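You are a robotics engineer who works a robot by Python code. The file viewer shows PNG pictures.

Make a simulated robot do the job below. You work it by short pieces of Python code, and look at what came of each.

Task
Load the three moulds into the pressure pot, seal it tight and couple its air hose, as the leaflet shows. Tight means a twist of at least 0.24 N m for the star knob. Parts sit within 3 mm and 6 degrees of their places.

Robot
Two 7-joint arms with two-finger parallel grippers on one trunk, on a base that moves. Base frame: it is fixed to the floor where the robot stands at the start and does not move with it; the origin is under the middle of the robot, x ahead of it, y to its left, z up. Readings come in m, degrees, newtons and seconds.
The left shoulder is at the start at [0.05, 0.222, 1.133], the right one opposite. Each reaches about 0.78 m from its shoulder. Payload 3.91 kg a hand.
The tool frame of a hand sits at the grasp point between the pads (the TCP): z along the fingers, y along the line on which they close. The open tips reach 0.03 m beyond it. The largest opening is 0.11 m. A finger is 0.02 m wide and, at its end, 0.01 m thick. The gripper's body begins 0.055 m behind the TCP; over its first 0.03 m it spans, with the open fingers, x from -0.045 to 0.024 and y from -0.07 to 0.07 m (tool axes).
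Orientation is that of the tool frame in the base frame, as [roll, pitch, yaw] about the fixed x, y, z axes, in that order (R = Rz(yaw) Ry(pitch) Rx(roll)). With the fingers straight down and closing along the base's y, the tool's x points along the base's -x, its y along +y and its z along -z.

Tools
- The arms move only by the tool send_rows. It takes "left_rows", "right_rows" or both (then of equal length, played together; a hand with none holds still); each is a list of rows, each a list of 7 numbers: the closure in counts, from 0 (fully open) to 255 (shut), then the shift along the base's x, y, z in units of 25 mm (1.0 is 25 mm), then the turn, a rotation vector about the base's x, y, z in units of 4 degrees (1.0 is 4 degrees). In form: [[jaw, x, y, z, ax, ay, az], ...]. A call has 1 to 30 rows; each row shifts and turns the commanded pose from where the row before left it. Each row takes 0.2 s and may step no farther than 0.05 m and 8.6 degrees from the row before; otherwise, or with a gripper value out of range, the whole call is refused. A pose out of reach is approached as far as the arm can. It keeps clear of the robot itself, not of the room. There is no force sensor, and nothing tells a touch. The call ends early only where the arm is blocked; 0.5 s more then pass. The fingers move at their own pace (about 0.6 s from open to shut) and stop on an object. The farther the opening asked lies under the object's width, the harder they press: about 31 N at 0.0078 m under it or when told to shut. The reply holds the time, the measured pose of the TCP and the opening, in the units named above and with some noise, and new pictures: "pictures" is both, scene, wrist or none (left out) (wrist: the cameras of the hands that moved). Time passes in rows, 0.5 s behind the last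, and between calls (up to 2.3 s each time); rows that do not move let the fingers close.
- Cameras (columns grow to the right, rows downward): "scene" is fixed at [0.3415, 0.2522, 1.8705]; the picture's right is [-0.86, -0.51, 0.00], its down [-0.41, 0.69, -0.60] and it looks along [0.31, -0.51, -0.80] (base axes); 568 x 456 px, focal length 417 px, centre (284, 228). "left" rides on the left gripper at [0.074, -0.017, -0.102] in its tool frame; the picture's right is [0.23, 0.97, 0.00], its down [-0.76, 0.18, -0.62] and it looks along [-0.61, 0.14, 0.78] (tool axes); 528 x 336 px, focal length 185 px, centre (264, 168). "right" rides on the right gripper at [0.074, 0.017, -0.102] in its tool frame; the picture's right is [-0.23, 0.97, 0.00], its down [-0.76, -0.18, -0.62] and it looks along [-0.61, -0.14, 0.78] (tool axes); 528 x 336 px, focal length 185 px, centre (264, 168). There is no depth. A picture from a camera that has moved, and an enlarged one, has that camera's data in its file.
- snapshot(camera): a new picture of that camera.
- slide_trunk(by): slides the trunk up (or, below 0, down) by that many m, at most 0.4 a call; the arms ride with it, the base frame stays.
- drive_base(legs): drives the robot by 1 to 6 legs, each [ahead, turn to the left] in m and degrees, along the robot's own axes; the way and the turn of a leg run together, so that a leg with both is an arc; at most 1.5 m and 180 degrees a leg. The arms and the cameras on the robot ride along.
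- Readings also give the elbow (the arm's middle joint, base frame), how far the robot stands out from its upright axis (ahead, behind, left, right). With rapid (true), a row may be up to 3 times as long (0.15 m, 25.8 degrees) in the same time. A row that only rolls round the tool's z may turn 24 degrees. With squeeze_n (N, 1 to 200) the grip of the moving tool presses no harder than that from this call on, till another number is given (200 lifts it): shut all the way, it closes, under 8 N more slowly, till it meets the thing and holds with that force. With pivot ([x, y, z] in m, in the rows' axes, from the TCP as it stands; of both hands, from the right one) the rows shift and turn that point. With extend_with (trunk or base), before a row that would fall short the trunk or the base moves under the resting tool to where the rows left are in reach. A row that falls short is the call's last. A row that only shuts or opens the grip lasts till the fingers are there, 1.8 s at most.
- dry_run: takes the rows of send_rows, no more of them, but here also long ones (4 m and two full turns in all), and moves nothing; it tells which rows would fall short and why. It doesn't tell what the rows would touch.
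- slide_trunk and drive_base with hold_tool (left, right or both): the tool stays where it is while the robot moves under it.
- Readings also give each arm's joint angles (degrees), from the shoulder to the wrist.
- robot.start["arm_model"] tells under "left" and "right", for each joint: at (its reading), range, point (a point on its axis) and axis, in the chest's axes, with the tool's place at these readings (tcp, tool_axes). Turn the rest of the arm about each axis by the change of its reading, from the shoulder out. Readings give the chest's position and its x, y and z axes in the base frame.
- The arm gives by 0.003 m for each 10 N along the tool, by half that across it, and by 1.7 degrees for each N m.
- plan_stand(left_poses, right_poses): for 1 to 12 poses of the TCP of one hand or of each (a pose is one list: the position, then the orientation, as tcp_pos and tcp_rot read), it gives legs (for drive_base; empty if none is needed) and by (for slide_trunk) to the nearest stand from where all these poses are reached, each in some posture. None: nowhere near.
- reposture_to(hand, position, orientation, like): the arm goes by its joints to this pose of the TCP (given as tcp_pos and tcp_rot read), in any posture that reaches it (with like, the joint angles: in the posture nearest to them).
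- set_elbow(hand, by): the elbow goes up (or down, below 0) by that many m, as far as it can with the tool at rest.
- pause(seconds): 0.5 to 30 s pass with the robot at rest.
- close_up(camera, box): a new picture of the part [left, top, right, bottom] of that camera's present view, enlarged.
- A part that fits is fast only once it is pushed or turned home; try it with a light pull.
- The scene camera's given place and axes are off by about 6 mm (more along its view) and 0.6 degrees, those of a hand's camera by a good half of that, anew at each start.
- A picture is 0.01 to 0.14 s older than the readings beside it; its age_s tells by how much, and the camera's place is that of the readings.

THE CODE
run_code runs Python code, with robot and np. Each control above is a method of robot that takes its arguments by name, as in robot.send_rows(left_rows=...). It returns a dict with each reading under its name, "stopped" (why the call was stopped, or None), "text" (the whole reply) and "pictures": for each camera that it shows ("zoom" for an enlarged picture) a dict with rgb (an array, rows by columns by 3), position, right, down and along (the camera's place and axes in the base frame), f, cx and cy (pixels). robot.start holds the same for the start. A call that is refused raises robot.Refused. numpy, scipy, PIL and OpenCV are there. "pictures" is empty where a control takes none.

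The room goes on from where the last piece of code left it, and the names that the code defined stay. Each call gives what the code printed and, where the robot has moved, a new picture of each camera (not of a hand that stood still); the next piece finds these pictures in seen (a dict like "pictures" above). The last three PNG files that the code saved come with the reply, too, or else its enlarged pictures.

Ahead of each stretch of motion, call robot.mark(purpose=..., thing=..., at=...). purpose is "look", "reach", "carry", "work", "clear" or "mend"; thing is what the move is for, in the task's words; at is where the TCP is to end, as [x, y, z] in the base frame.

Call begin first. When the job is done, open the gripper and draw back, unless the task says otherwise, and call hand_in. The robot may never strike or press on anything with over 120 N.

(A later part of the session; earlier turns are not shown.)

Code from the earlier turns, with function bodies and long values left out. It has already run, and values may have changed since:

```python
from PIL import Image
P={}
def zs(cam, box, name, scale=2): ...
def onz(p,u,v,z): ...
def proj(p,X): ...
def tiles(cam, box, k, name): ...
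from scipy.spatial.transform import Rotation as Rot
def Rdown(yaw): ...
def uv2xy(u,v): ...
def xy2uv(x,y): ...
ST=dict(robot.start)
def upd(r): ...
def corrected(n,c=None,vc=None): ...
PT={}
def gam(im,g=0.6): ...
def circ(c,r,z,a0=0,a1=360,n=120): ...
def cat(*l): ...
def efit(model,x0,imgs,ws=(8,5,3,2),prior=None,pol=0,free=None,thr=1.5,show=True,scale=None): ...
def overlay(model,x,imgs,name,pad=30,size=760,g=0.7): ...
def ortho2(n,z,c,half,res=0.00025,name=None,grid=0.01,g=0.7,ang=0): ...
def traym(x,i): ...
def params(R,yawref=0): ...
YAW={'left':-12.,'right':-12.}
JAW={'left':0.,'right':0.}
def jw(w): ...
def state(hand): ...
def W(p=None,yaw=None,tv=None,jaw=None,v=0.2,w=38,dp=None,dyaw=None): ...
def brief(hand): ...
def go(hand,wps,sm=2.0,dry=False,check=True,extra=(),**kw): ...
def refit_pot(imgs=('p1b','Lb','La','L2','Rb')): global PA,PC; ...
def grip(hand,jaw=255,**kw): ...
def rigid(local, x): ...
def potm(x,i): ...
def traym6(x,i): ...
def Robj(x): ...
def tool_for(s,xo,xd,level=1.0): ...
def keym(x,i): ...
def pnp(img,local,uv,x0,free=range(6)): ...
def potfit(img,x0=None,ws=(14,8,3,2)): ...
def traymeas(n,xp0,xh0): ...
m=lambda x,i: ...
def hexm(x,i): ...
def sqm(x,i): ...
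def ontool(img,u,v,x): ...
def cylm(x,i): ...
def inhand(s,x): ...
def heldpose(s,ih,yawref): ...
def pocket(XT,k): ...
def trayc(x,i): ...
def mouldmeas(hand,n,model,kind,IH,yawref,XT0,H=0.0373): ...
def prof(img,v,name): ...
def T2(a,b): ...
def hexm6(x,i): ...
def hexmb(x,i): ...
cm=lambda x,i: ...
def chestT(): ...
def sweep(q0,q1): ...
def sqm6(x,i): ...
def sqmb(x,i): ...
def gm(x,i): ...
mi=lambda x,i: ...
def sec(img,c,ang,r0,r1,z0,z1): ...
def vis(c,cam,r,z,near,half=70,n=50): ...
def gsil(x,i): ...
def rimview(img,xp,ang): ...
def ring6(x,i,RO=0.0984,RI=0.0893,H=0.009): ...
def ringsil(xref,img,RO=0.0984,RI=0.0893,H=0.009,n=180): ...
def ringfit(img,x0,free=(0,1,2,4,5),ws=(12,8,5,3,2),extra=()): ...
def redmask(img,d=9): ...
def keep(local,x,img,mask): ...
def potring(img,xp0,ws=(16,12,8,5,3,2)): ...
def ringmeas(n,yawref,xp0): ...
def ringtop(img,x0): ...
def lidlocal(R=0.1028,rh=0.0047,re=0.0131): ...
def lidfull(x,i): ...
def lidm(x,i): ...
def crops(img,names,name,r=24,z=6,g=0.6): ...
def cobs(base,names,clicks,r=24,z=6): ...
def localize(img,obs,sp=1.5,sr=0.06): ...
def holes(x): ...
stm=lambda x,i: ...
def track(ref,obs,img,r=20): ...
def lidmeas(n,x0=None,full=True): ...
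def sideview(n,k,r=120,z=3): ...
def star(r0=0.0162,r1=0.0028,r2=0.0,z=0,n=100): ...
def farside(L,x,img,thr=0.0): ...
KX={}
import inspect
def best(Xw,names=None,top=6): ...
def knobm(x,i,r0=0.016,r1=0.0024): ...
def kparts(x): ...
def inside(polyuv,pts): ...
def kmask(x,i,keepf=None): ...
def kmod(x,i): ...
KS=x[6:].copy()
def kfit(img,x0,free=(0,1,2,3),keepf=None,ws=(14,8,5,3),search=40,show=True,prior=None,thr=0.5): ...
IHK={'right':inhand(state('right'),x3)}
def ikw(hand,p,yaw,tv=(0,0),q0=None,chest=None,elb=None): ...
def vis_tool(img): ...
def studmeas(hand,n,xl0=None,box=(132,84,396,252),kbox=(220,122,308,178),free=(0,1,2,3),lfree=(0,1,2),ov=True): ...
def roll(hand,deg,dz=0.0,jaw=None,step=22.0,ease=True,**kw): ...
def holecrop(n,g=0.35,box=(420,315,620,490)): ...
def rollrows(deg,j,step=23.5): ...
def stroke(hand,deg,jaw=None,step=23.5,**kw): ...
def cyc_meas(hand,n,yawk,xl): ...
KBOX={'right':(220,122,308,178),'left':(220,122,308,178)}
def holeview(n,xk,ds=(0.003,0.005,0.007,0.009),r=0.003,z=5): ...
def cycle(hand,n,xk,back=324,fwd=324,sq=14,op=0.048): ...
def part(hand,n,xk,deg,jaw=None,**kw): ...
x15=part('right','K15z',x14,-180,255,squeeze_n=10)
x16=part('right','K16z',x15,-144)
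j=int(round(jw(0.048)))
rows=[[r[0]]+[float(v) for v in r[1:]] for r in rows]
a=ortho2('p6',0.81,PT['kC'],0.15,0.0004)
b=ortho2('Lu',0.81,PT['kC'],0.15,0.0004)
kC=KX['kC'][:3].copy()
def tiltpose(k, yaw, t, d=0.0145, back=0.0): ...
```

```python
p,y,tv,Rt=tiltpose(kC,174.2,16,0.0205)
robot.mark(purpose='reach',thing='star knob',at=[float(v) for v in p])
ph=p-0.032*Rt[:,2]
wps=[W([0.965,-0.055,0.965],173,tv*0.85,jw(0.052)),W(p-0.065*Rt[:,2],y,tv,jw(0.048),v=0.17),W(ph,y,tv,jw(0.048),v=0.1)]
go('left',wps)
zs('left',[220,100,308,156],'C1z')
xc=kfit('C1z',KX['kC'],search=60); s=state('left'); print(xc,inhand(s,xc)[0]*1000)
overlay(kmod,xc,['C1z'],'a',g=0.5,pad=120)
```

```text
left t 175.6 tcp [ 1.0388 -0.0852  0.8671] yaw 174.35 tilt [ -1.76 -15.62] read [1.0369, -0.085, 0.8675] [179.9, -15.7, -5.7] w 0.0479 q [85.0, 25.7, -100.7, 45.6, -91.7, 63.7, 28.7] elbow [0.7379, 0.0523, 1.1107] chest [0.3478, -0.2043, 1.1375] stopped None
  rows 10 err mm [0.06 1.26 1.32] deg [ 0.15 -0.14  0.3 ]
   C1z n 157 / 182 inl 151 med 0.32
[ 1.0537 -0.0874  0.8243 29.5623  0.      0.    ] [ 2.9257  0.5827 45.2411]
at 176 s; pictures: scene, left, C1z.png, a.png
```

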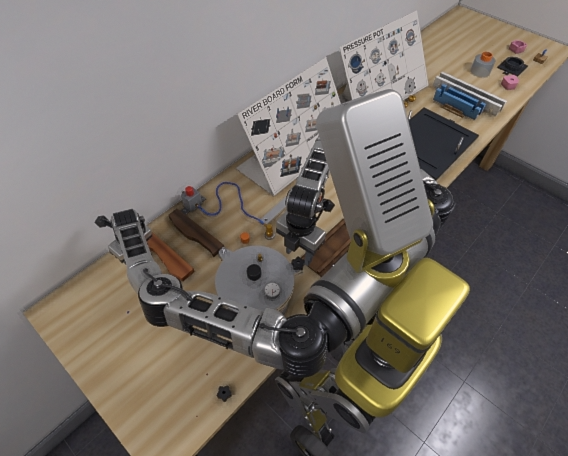

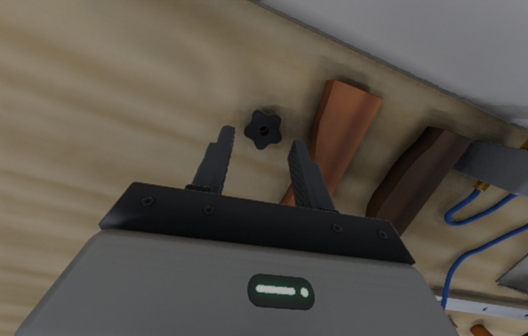

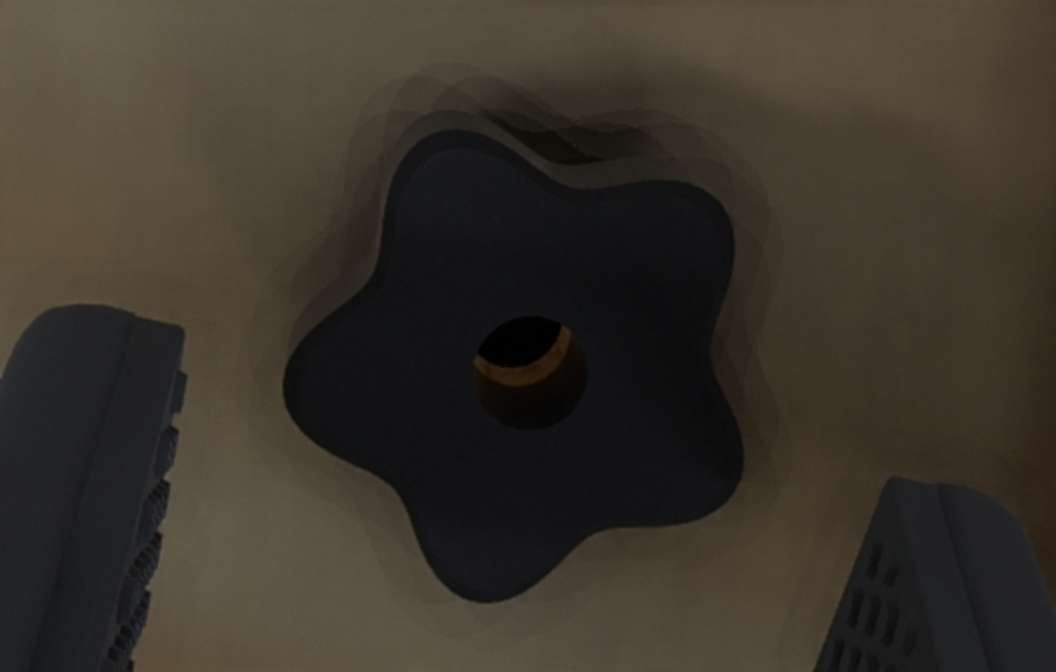

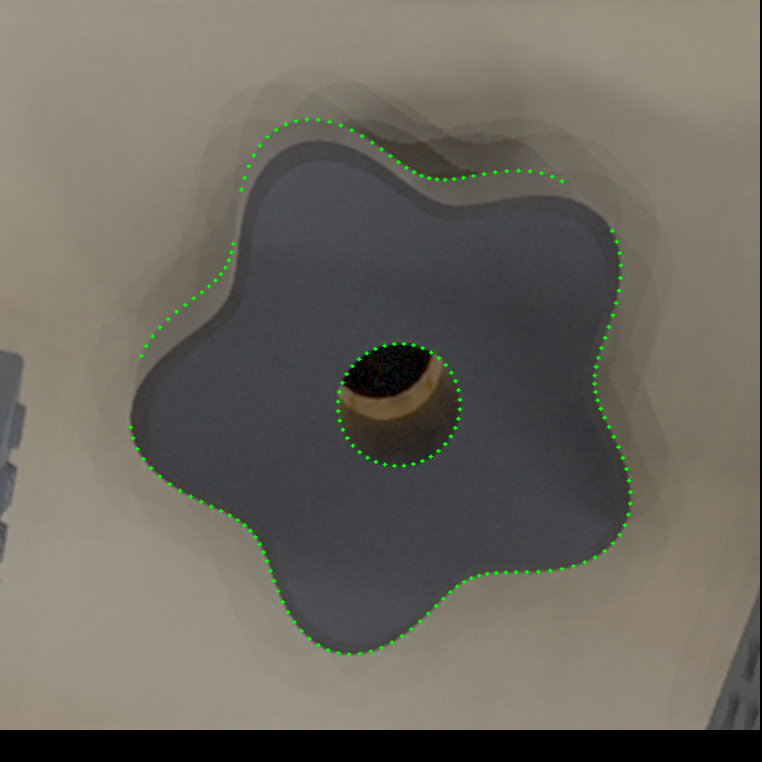

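```python
p,y,tv,Rt=tiltpose(np.r_[xc[:2],0.8238],173.6,16,0.0205)
print(p,y,tv)
go('left',[W(p,y,tv,v=0.06)],sm=1.0)
zs('left',[220,122,308,178],'C2z')
xc=kfit('C2z',xc); s=state('left'); ih=inhand(s,xc); print(xc,ih[0]*1000, 'mid',(inhand(s,xc-np.r_[0,0,0.008,0,0,0])[0]*1000).round(2))
```

```text
[ 1.0481 -0.0868  0.8355] 173.6 [ -1.7835 -15.9003]
left t 176.7 tcp [ 1.0467 -0.0882  0.8346] yaw 173.75 tilt [ -1.66 -15.92] read [1.0468, -0.0877, 0.8352] [-179.9, -16.0, -6.3] w 0.0479 q [81.0, 21.0, -100.0, 36.4, -91.1, 60.6, 23.9] elbow [0.7398, 0.0271, 1.0902] chest [0.3479, -0.2043, 1.1375] stopped None
  rows 4 err mm [-1.38 -1.43 -0.91] deg [ 0.15  0.12 -0.02]
   C2z n 157 / 175 inl 155 med 0.27
[ 1.053  -0.0875  0.8231 29.6016  0.      0.    ] [ 2.7922 -1.3396 12.747 ] mid [ 0.59 -1.33 20.44]
at 177 s; pictures: scene, left, C2z.png
```

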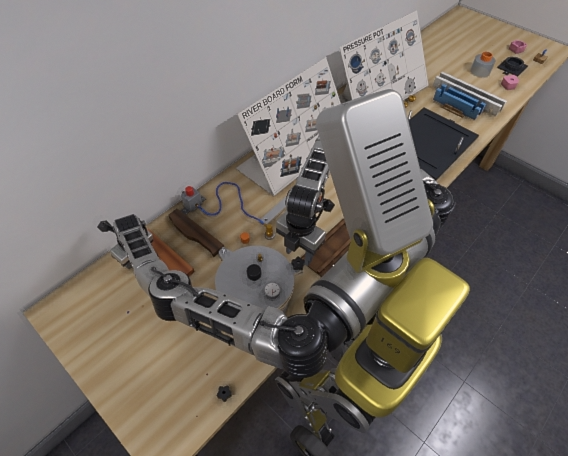

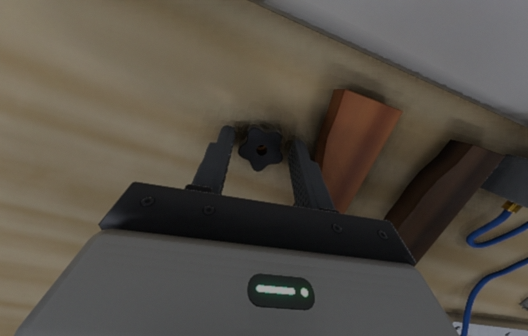

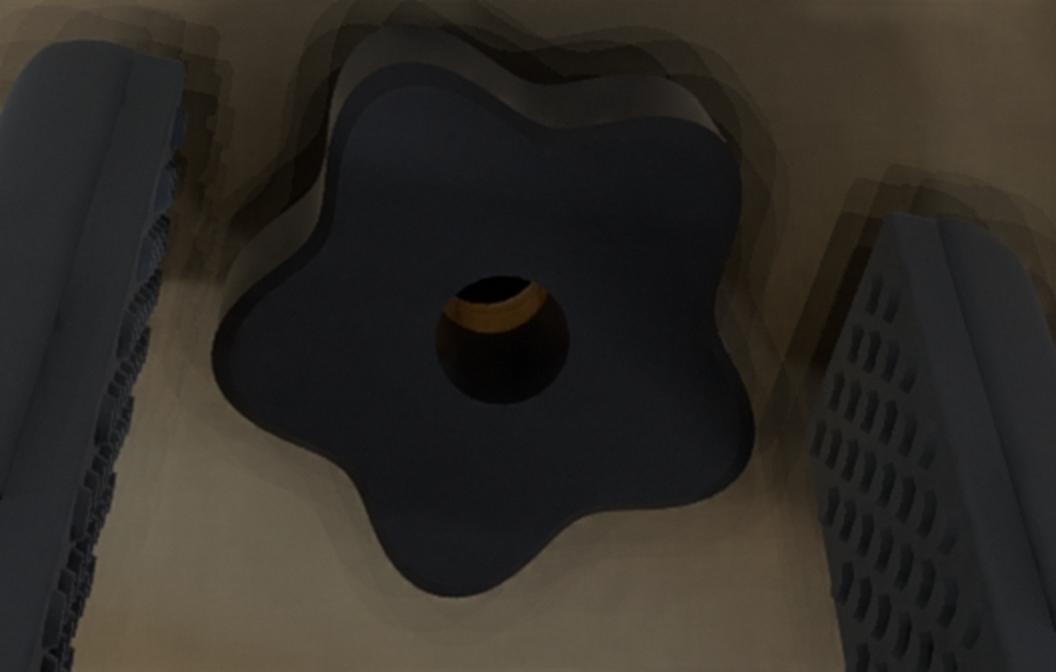

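```python
grip('left',255,squeeze_n=200)
zs('left',[220,122,308,178],'C3z')
xc=kfit('C3z',xc); s=state('left'); IHK['left']=inhand(s,xc); print(xc,IHK['left'][0]*1000)
xc6=kfit('C3z',xc,free=(0,1,2,3,4,5)); print(xc6)
sF=np.array([0.786,-0.1924,0.945])
for yw in (170,230,270,290):
    print(yw,ikw('left',[sF[0],sF[1],0.965],yw,q0=[100,20,-95,100,-85,90,yw-130]))
for dy in (60,90,108):
    xd=np.r_[sF[0],sF[1],0.985,xc[3]+dy,0,0]; T=tool_for(s,xc,xd); print(T)
```

```text
left t 177.3 tcp [ 1.0467 -0.0879  0.8343] yaw 173.76 tilt [ -1.61 -15.95] read [1.0467, -0.0874, 0.8348] [-179.8, -16.0, -6.3] w 0.0328 q [81.0, 21.0, -100.1, 36.5, -91.1, 60.6, 24.0] elbow [0.7398, 0.0271, 1.0902] chest [0.3479, -0.2043, 1.1375] stopped None
   C3z n 138 / 177 inl 126 med 0.29
[ 1.0529 -0.0886  0.8231 29.6009  0.      0.    ] [ 2.9902  0.0165 12.4981]
   C3z n 140 / 177 inl 128 med 0.29
[ 1.0529 -0.0886  0.823  29.6077  0.082  -0.2335]
170 (array([ 98.1,  33. , -96.7, 103.5, -83.9,  86.2,  72.1]), np.float64(0.0), np.float64(0.0), array([0.727, 0.09 , 1.172]))
230 (array([ 98.1,  33. , -96.7, 103.5, -83.9,  86.2, 132.1]), np.float64(0.0), np.float64(0.0), array([0.727, 0.09 , 1.172]))
270 (array([ 114.2,   28.8, -116.9,  103.5,  -72. ,   71.7,  169. ]), np.float64(0.0), np.float64(0.0), array([0.715, 0.074, 1.239]))
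290 (array([ 132.8,   13.6, -144. ,  101.3,  -42.6,   52.2,  169. ]), np.float64(3.2), np.float64(3.1), array([0.676, 0.011, 1.324]))
(array([ 0.7823, -0.1975,  0.9962]), np.float64(233.75530228473164), array([13.0082, -9.3668]))
(array([ 0.7853, -0.1987,  0.9962]), np.float64(263.75530228473167), array([15.9488, -1.6078]))
(array([ 0.7873, -0.1986,  0.9962]), np.float64(281.75530228473167), array([15.665 ,  3.3994]))
at 177 s; pictures: scene, left, C3z.png
```

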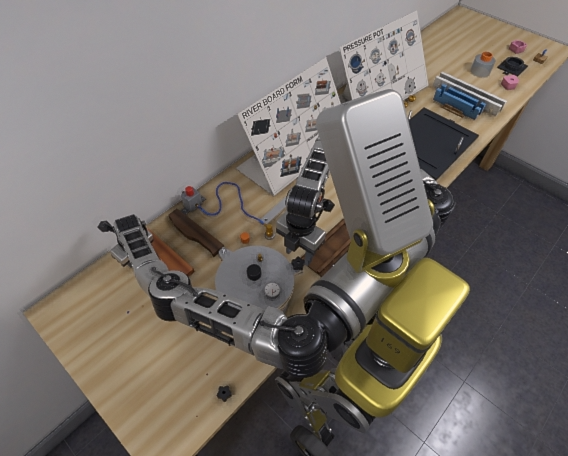

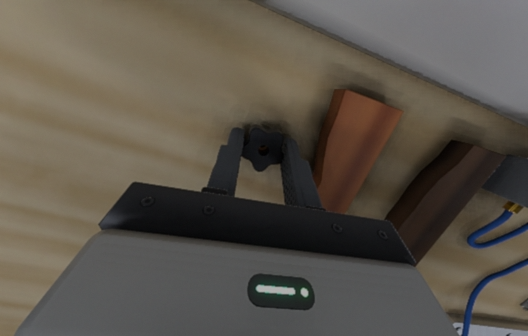

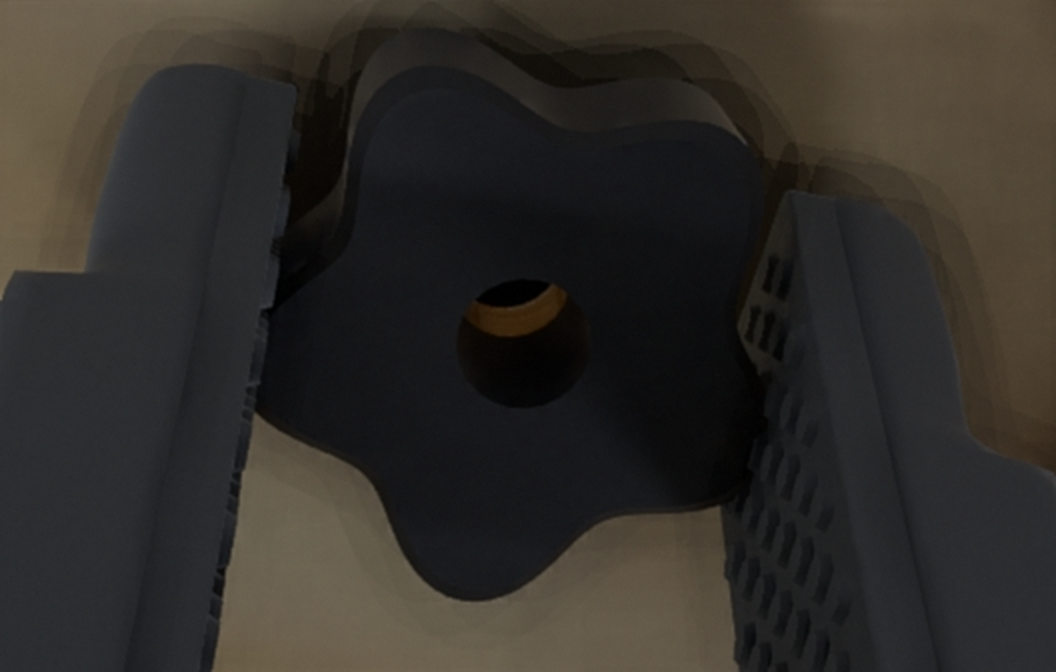

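```python
def TK(p,dy): 
    T=tool_for(s,xc,np.r_[p,xc[3]+dy,0,0]); return T
T1=TK([1.035,-0.089,0.885],2); T2=TK([0.915,-0.14,0.985],45); T3=TK([0.80,-0.186,1.0],74); T4=TK([sF[0],sF[1],0.988],78)
print(T4, ikw('left',*T4,q0=[98,30,-96,95,-84,86,160]))
wps=[W(*T1,v=0.15),W(*T2),W(*T3),W(*T4,v=0.08)]
robot.mark(purpose='carry',thing='star knob',at=[float(T4[0][0]),float(T4[0][1]),0.965])
go('left',wps)
tiles('left',[0,0,528,252],4,'C4w'); Image.fromarray(gam(P['C4w']['rgb'],0.6)[::2,::2]).save('a.png')
zs('left',[220,122,308,178],'C4z')
s=state('left'); xk=kfit('C4z',heldpose(s,IHK['left'],0)); print(xk,inhand(s,xk)[0]*1000)
```

```text
(array([ 0.784 , -0.1984,  0.9992]), np.float64(251.75530228473167), array([15.266 , -4.8886])) (array([104.6,  22.4, -99.4,  98.6, -83. ,  99.4, 158.3]), np.float64(0.0), np.float64(0.0), array([0.732, 0.037, 1.205]))
left t 180.8 tcp [ 0.7842 -0.1985  0.9995] yaw 251.75 tilt [15.45 -5.21] read [0.7847, -0.1993, 1.0008] [180.0, -16.3, 71.7] w 0.0328 q [106.7, 21.9, -102.0, 98.9, -81.5, 97.4, 158.3] elbow [0.7317, 0.0349, 1.2171] chest [0.3478, -0.2037, 1.1384] stopped None
  rows 16 err mm [ 0.12 -0.07  0.34] deg [-0.01  0.19 -0.32]
   C4z n 130 / 177 inl 111 med 0.31
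[  0.7862  -0.1927   0.988  107.6107   0.1903  -0.3142] [ 2.6882  0.0621 12.7584]
at 181 s; pictures: scene, left, a.png, C4z.png
```

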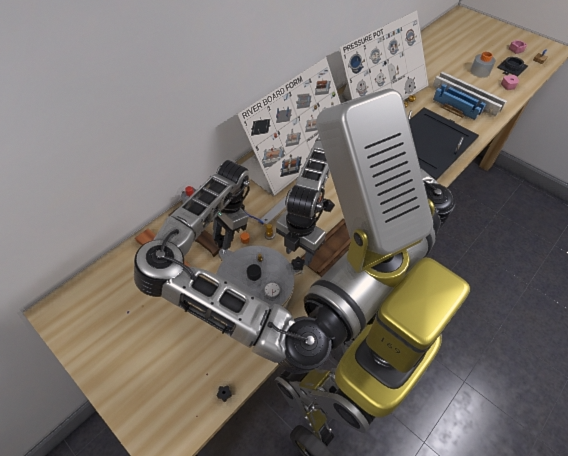

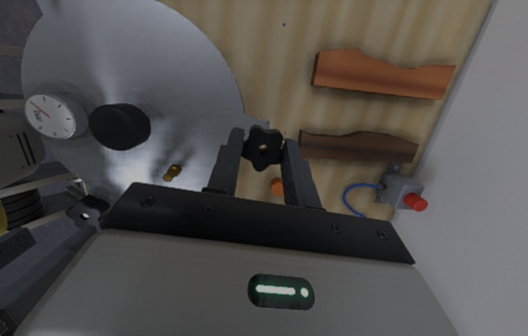

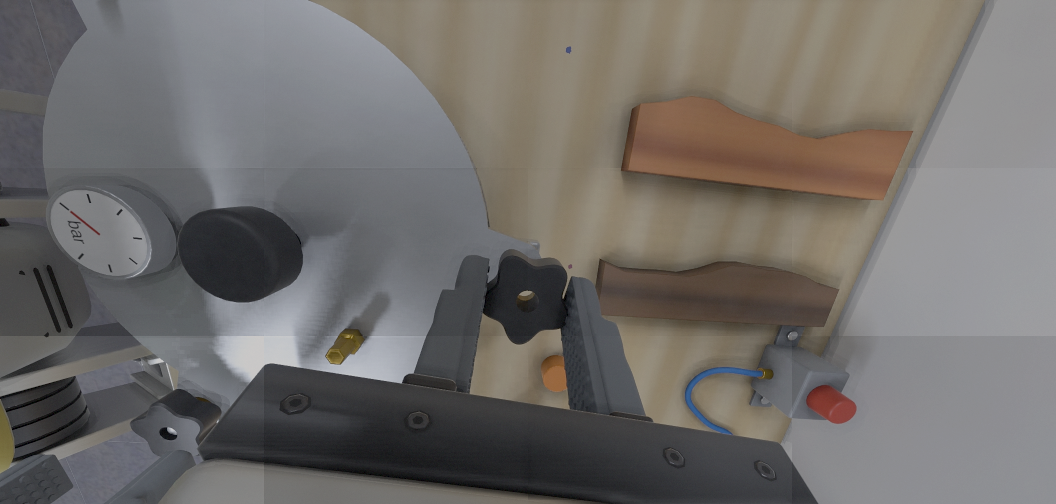

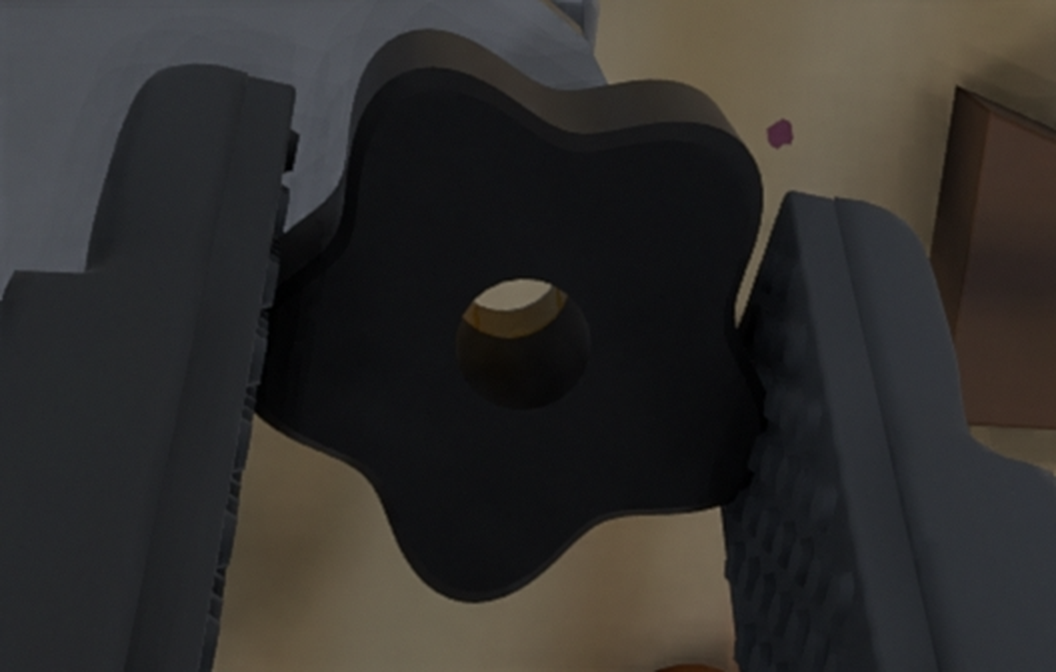

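```python
xl=efit(lidm,np.r_[0.6701,-0.1669,0.925,-12.4,0,0],['C4w'],ws=(12,8,5,3,2),free=[0,1,2],thr=0.6); print(xl,holes(xl))
def botof(xk): return xk[:3]-0.023*Rot.from_rotvec([xk[4],xk[5],0],degrees=True).as_matrix()[:,2]
print('hole - knob bottom',(holes(xl)[0]-botof(xk))*1000)
overlay(lidm,xl,['C4w'],'a',size=1100)
def zoomat(cam,X,name,k=6):
    p=dict(robot.snapshot(camera=cam)['pictures'][cam]); p['cam']=cam
    u=proj(corrected(p),X); Wd,H=(568,456) if cam=='scene' else (528,336)
    w,h=Wd/k,H/k; x0=float(np.clip(u[0]-w/2,0,Wd-w)); y0=float(np.clip(u[1]-h/2,0,H-h))
    return zs(cam,[x0,y0,x0+w,y0+h],name)
zoomat('right',[0.786,-0.1924,0.955],'C4r'); zoomat('scene',[0.786,-0.1924,0.955],'C4c')
```

```text
C4w n 101 / 282 inl 86 med 0.32
[  0.6693  -0.1667   0.9259 -12.4      0.       0.    ] [[ 0.7855 -0.1923  0.9259]
 [ 0.6333 -0.0533  0.9259]
 [ 0.5891 -0.2546  0.9259]]
hole - knob bottom [ -0.7385   0.2772 -39.0925]
at 181 s; pictures: a.png, C4r.png, C4c.png
```

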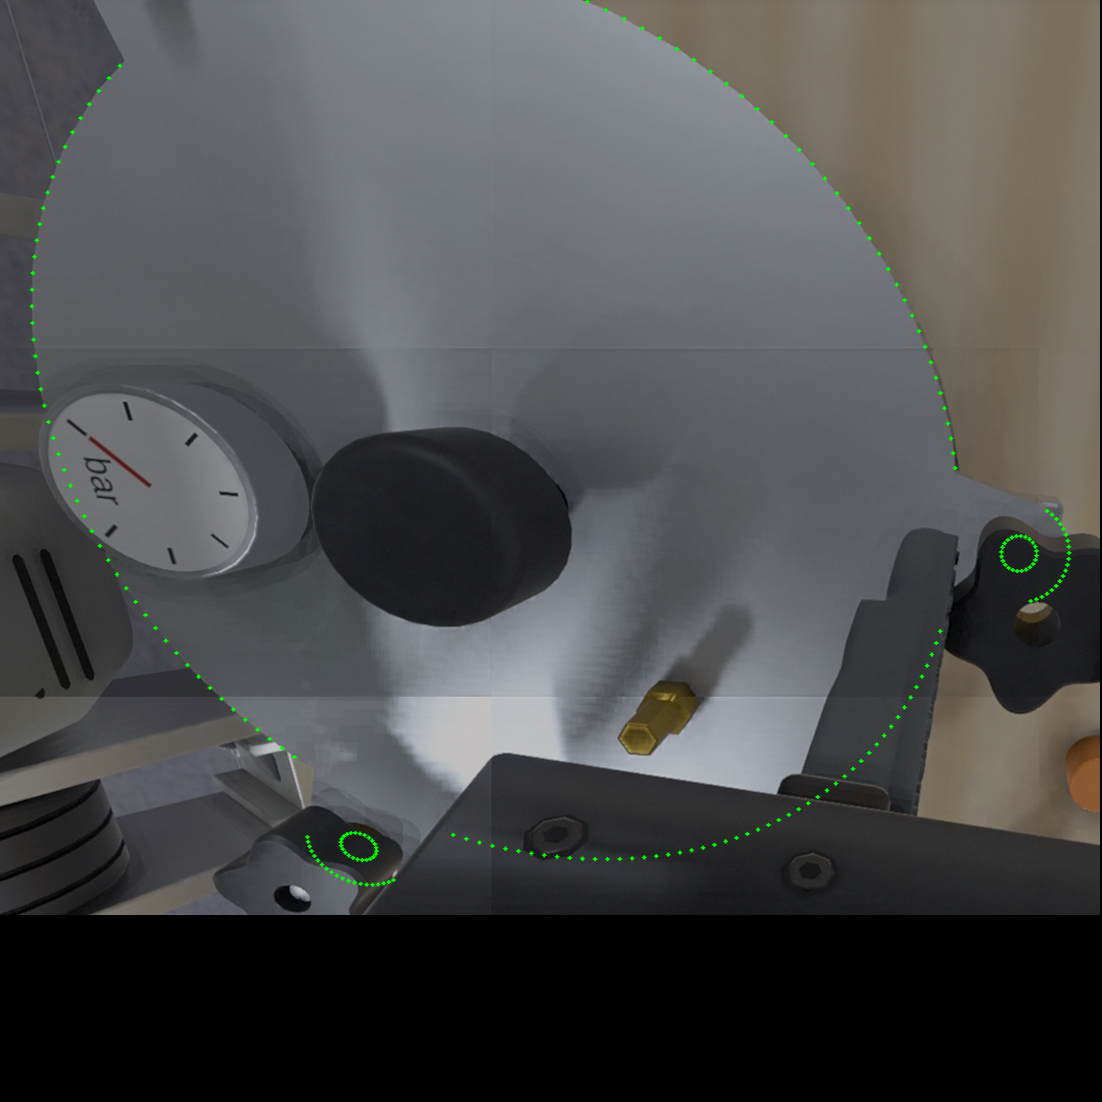

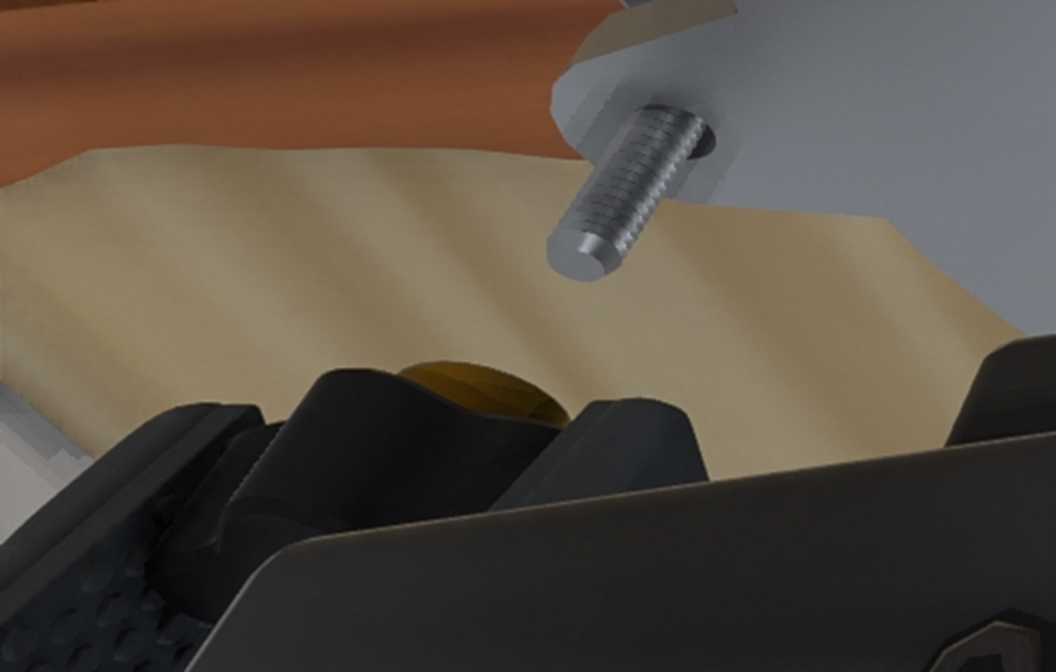

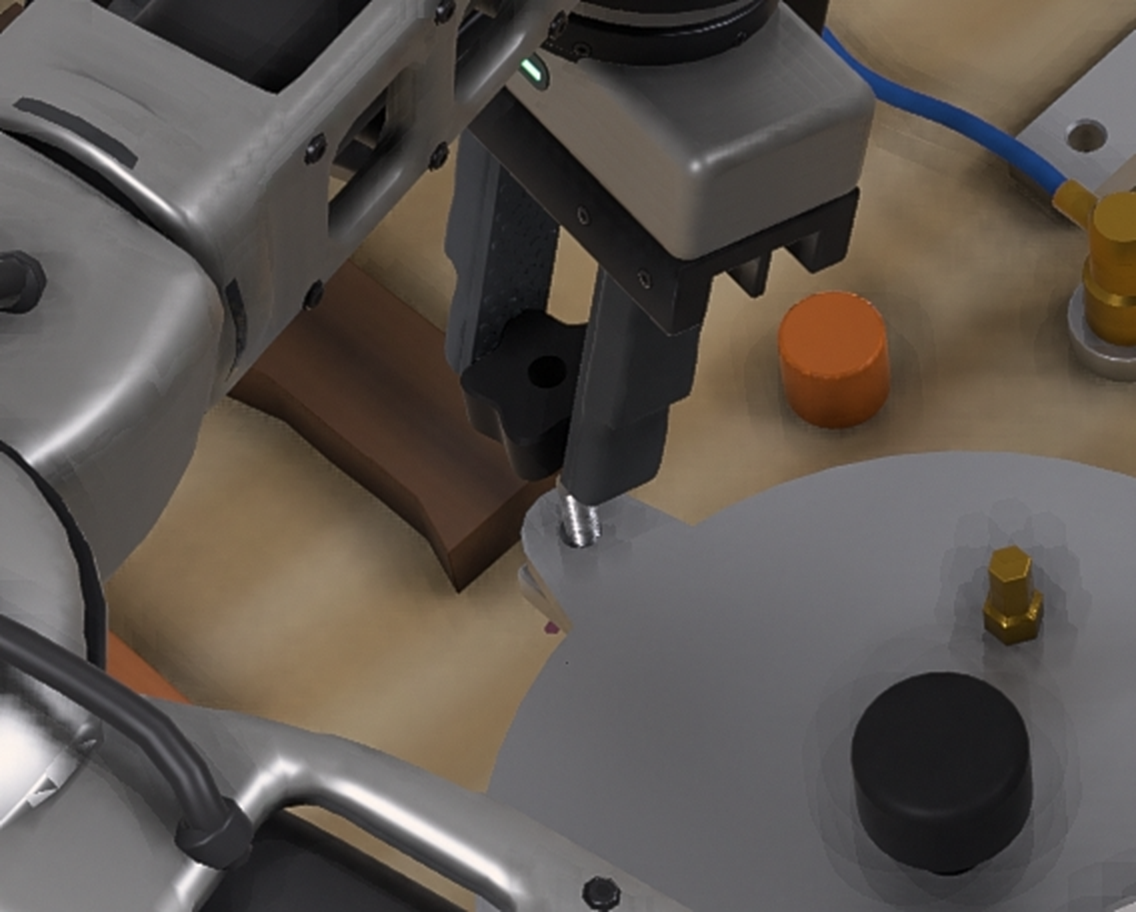

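```python
c=corrected('C4r'); print('stud top',onz(c,578,260,0.945),'stud at lid',onz(c,669,133,0.925),'hole edge right',onz(c,716,138,0.925))
c=corrected('C4c'); A=onz(c,546,371,0.9871); B=onz(c,581,528,0.925); print(A,B,(B-A)*1000)
xs=np.r_[0.786,-0.1924,0.988,xk[3],0,0]
def kside(x,i): 
    return cat(rigid(circ([0,0],0.009,-0.023,n=40),x),rigid(star(KS[0],KS[1],0,-0.015),x),rigid(circ([0,0],0.004,-0.043,n=30),x),rigid(circ([0,0],0.004,-0.063,n=30),x))
overlay(kside,xs,['C4r','C4c'],'a',pad=60)
```

```text
stud top [ 0.7858 -0.1925  0.945 ] stud at lid [ 0.7866 -0.1909  0.925 ] hole edge right [ 0.782  -0.1883  0.925 ]
[ 0.7875 -0.1924  0.9871] [ 0.7867 -0.1924  0.925 ] [ -0.8438   0.0019 -62.1   ]
at 181 s; pictures: a.png
```

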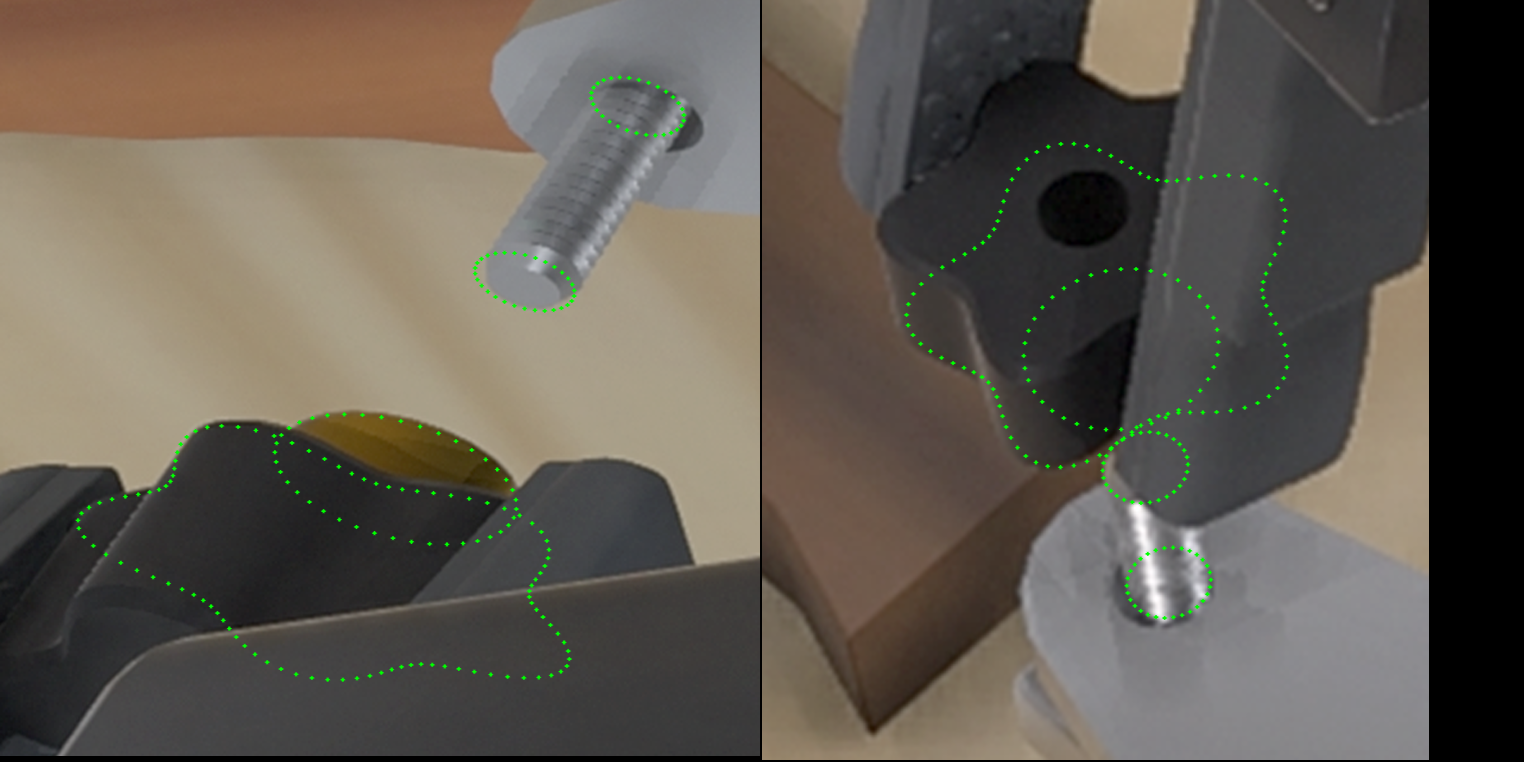

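```python
go('left',[W(dp=[-0.0005,-0.0001,-0.0165],v=0.04)],sm=1.0)
def lmeas(n,xl,j,box=(0,0,396,252),side=('right','scene'),thr=0.6):
    tiles('left',list(box),4,n+'w'); zs('left',list(KBOX['left']),n+'z')
    s=state('left'); xk=kfit(n+'z',heldpose(s,IHK['left'],0)); print('knob',xk.round(4),'inhand',(inhand(s,xk)[0]*1000).round(2))
    xl=efit(lidm,xl,[n+'w'],ws=(12,8,5,3,2),free=[0,1,2],thr=thr); print('lid',xl.round(4),'hole - knob bottom',((holes(xl)[j]-botof(xk))*1000).round(2))
    return xk,xl
xk,xl=lmeas('C5',xl,0)
zoomat('right',[0.786,-0.1924,0.95],'C5r'); zoomat('scene',[0.786,-0.1924,0.95],'C5c')
def kside2(x,i): 
    h=x[2]
    return cat(rigid(circ([0,0],0.009,-0.023,n=40),x),rigid(star(KS[0],KS[1],0,-0.015),x),rigid(circ([0,0],0.0043,0,n=30),x),rigid(circ([0,0],0.004,0.925-h,n=30),x))
xs=np.r_[0.786,-0.1924,0.925+xk[2]-xl[2],xk[3],0,0]
overlay(kside2,xs,['C5r','C5c'],'a',pad=60)
```

```text
left t 181.9 tcp [ 0.7845 -0.1985  0.9827] yaw 251.75 tilt [15.48 -5.18] read [0.7832, -0.1981, 0.9829] [-179.9, -16.2, 71.6] w 0.0328 q [105.1, 21.8, -103.0, 99.4, -83.1, 95.9, 159.0] elbow [0.7331, 0.0354, 1.2055] chest [0.3478, -0.2037, 1.1384] stopped None
  rows 4 err mm [ 0.84  0.04 -0.32] deg [0.   0.02 0.03]
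   C5z n 124 / 177 inl 105 med 0.33
knob [  0.7865  -0.1927   0.9712 107.637    0.2107  -0.2845] inhand [ 2.69  0.06 12.78]
   C5w n 83 / 282 inl 65 med 0.5
lid [  0.6702  -0.1669   0.9257 -12.4      0.       0.    ] hole - knob bottom [ -0.14   0.2  -22.54]
at 182 s; pictures: scene, left, C5r.png, C5c.png, a.png
```

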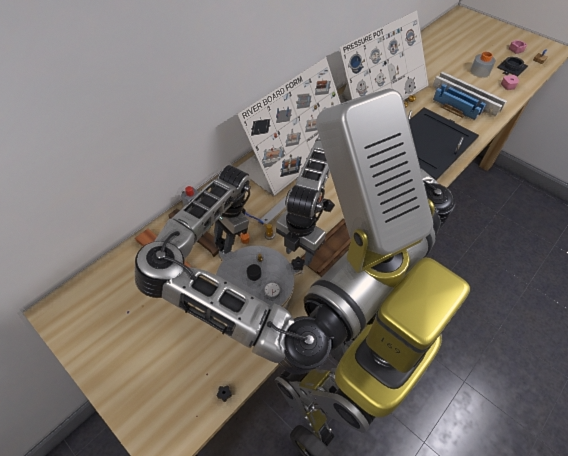

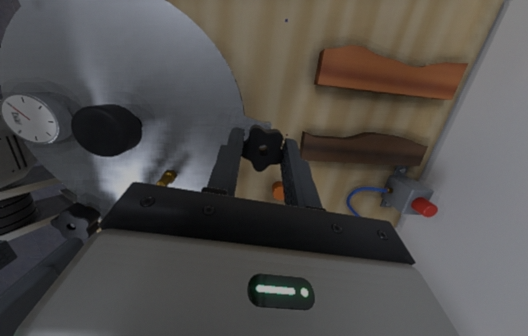

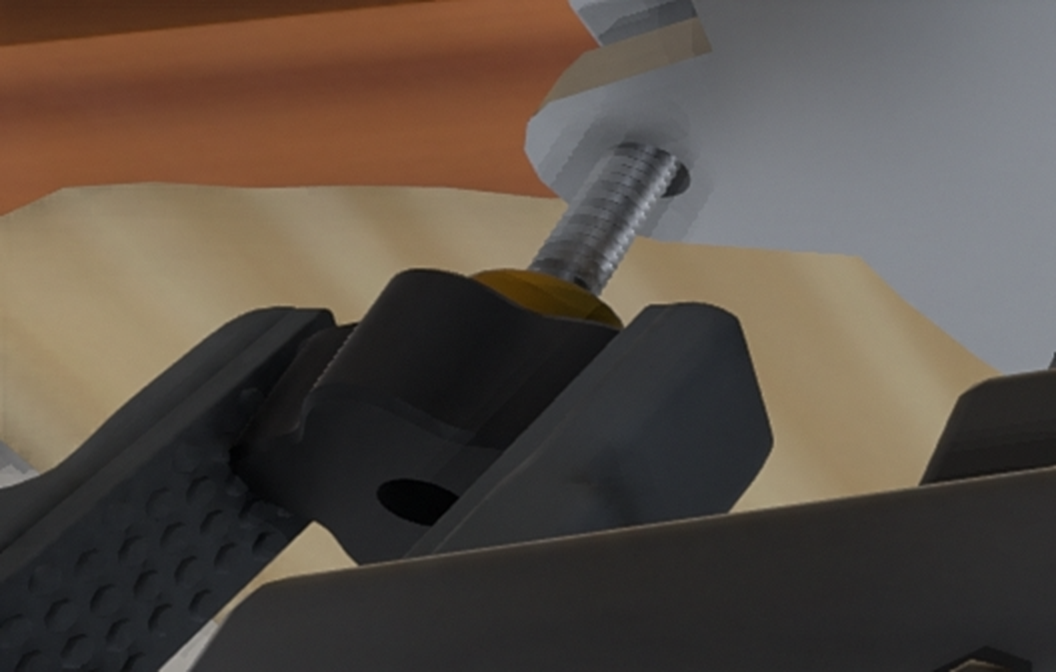

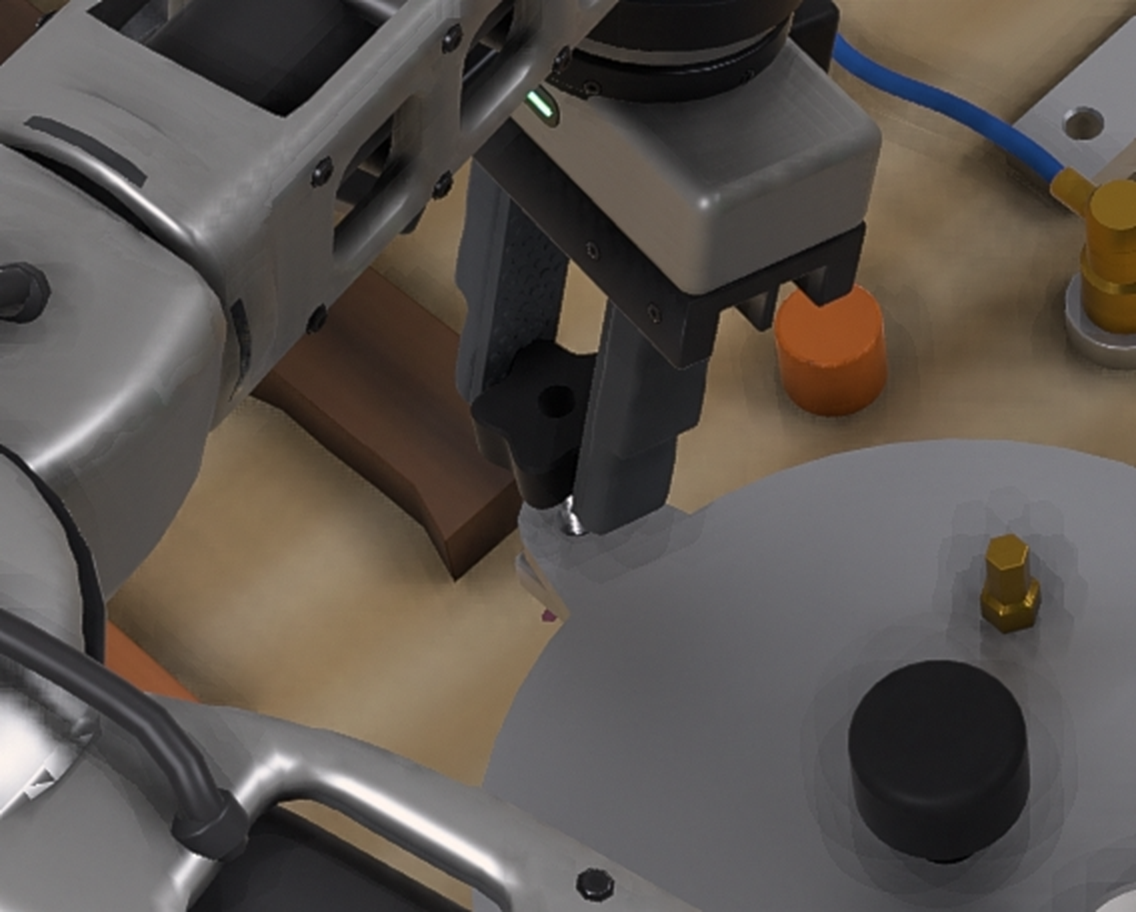

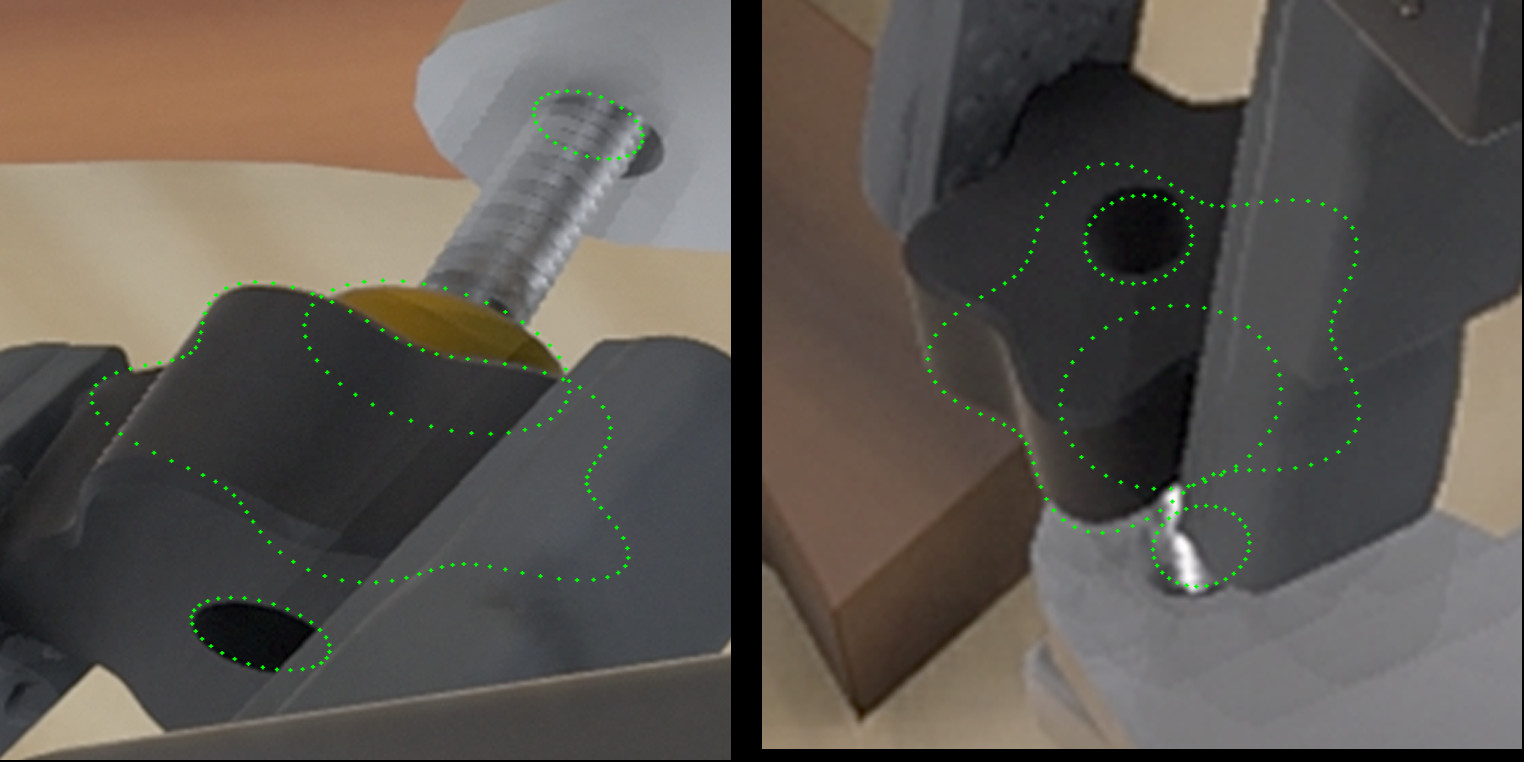

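```python
go('left',[W(dp=[0,0,-0.008],v=0.02)],sm=1.0)
xk,xl=lmeas('C6',xl,0)
gap=botof(xk)[2]-xl[2]
ih=inhand(state('left'),xk)[0]
if gap<0.0165 and np.linalg.norm(ih-IHK['left'][0])<0.001:
    go('left',[W(dp=[0,0,-(gap-0.0042)],v=0.02)],sm=1.0)
    xk,xl=lmeas('C7',xl,0)
    Image.fromarray(holeview('C7z',xk,ds=(0.006,0.007,0.008,0.009,0.010))).save('a.png')
```

```text
left t 182.8 tcp [ 0.7832 -0.1972  0.974 ] yaw 251.72 tilt [15.55 -5.09] read [0.7841, -0.1983, 0.9754] [-179.9, -16.2, 71.6] w 0.0328 q [104.3, 21.8, -103.6, 99.5, -83.9, 95.1, 159.2] elbow [0.732, 0.0345, 1.2059] chest [0.3478, -0.2037, 1.1384] stopped None
  rows 3 err mm [-1.31  1.36 -0.67] deg [-0.03  0.07  0.09]
   C6z n 135 / 177 inl 108 med 0.36
knob [  0.7852  -0.1913   0.9625 107.5913   0.2868  -0.1905] inhand [ 2.69  0.06 12.77]
   C6w n 65 / 282 inl 44 med 0.57
lid [  0.6694  -0.1667   0.9259 -12.4      0.       0.    ] hole - knob bottom [  0.39  -1.02 -13.63]
left t 183.9 tcp [ 0.7849 -0.1977  0.9655] yaw 251.65 tilt [15.43 -5.03] read [0.7834, -0.1993, 0.9663] [-179.8, -16.2, 71.5] w 0.0328 q [103.4, 21.7, -104.1, 99.5, -84.7, 94.3, 159.4] elbow [0.7348, 0.0302, 1.1998] chest [0.3479, -0.2038, 1.1383] stopped None
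  rows 4 err mm [ 1.68 -0.55  0.92] deg [-0.07 -0.12  0.07]
   C7z n 132 / 177 inl 113 med 0.38
knob [  0.7868  -0.1919   0.954  107.5364   0.1694  -0.1073] inhand [ 2.72  0.04 12.76]
   C7w n 83 / 282 inl 68 med 0.49
lid [  0.6707  -0.1658   0.9256 -12.4      0.       0.    ] hole - knob bottom [ 0.06  0.43 -5.48]
at 184 s; pictures: scene, left, C6z.png, C7z.png, a.png
```

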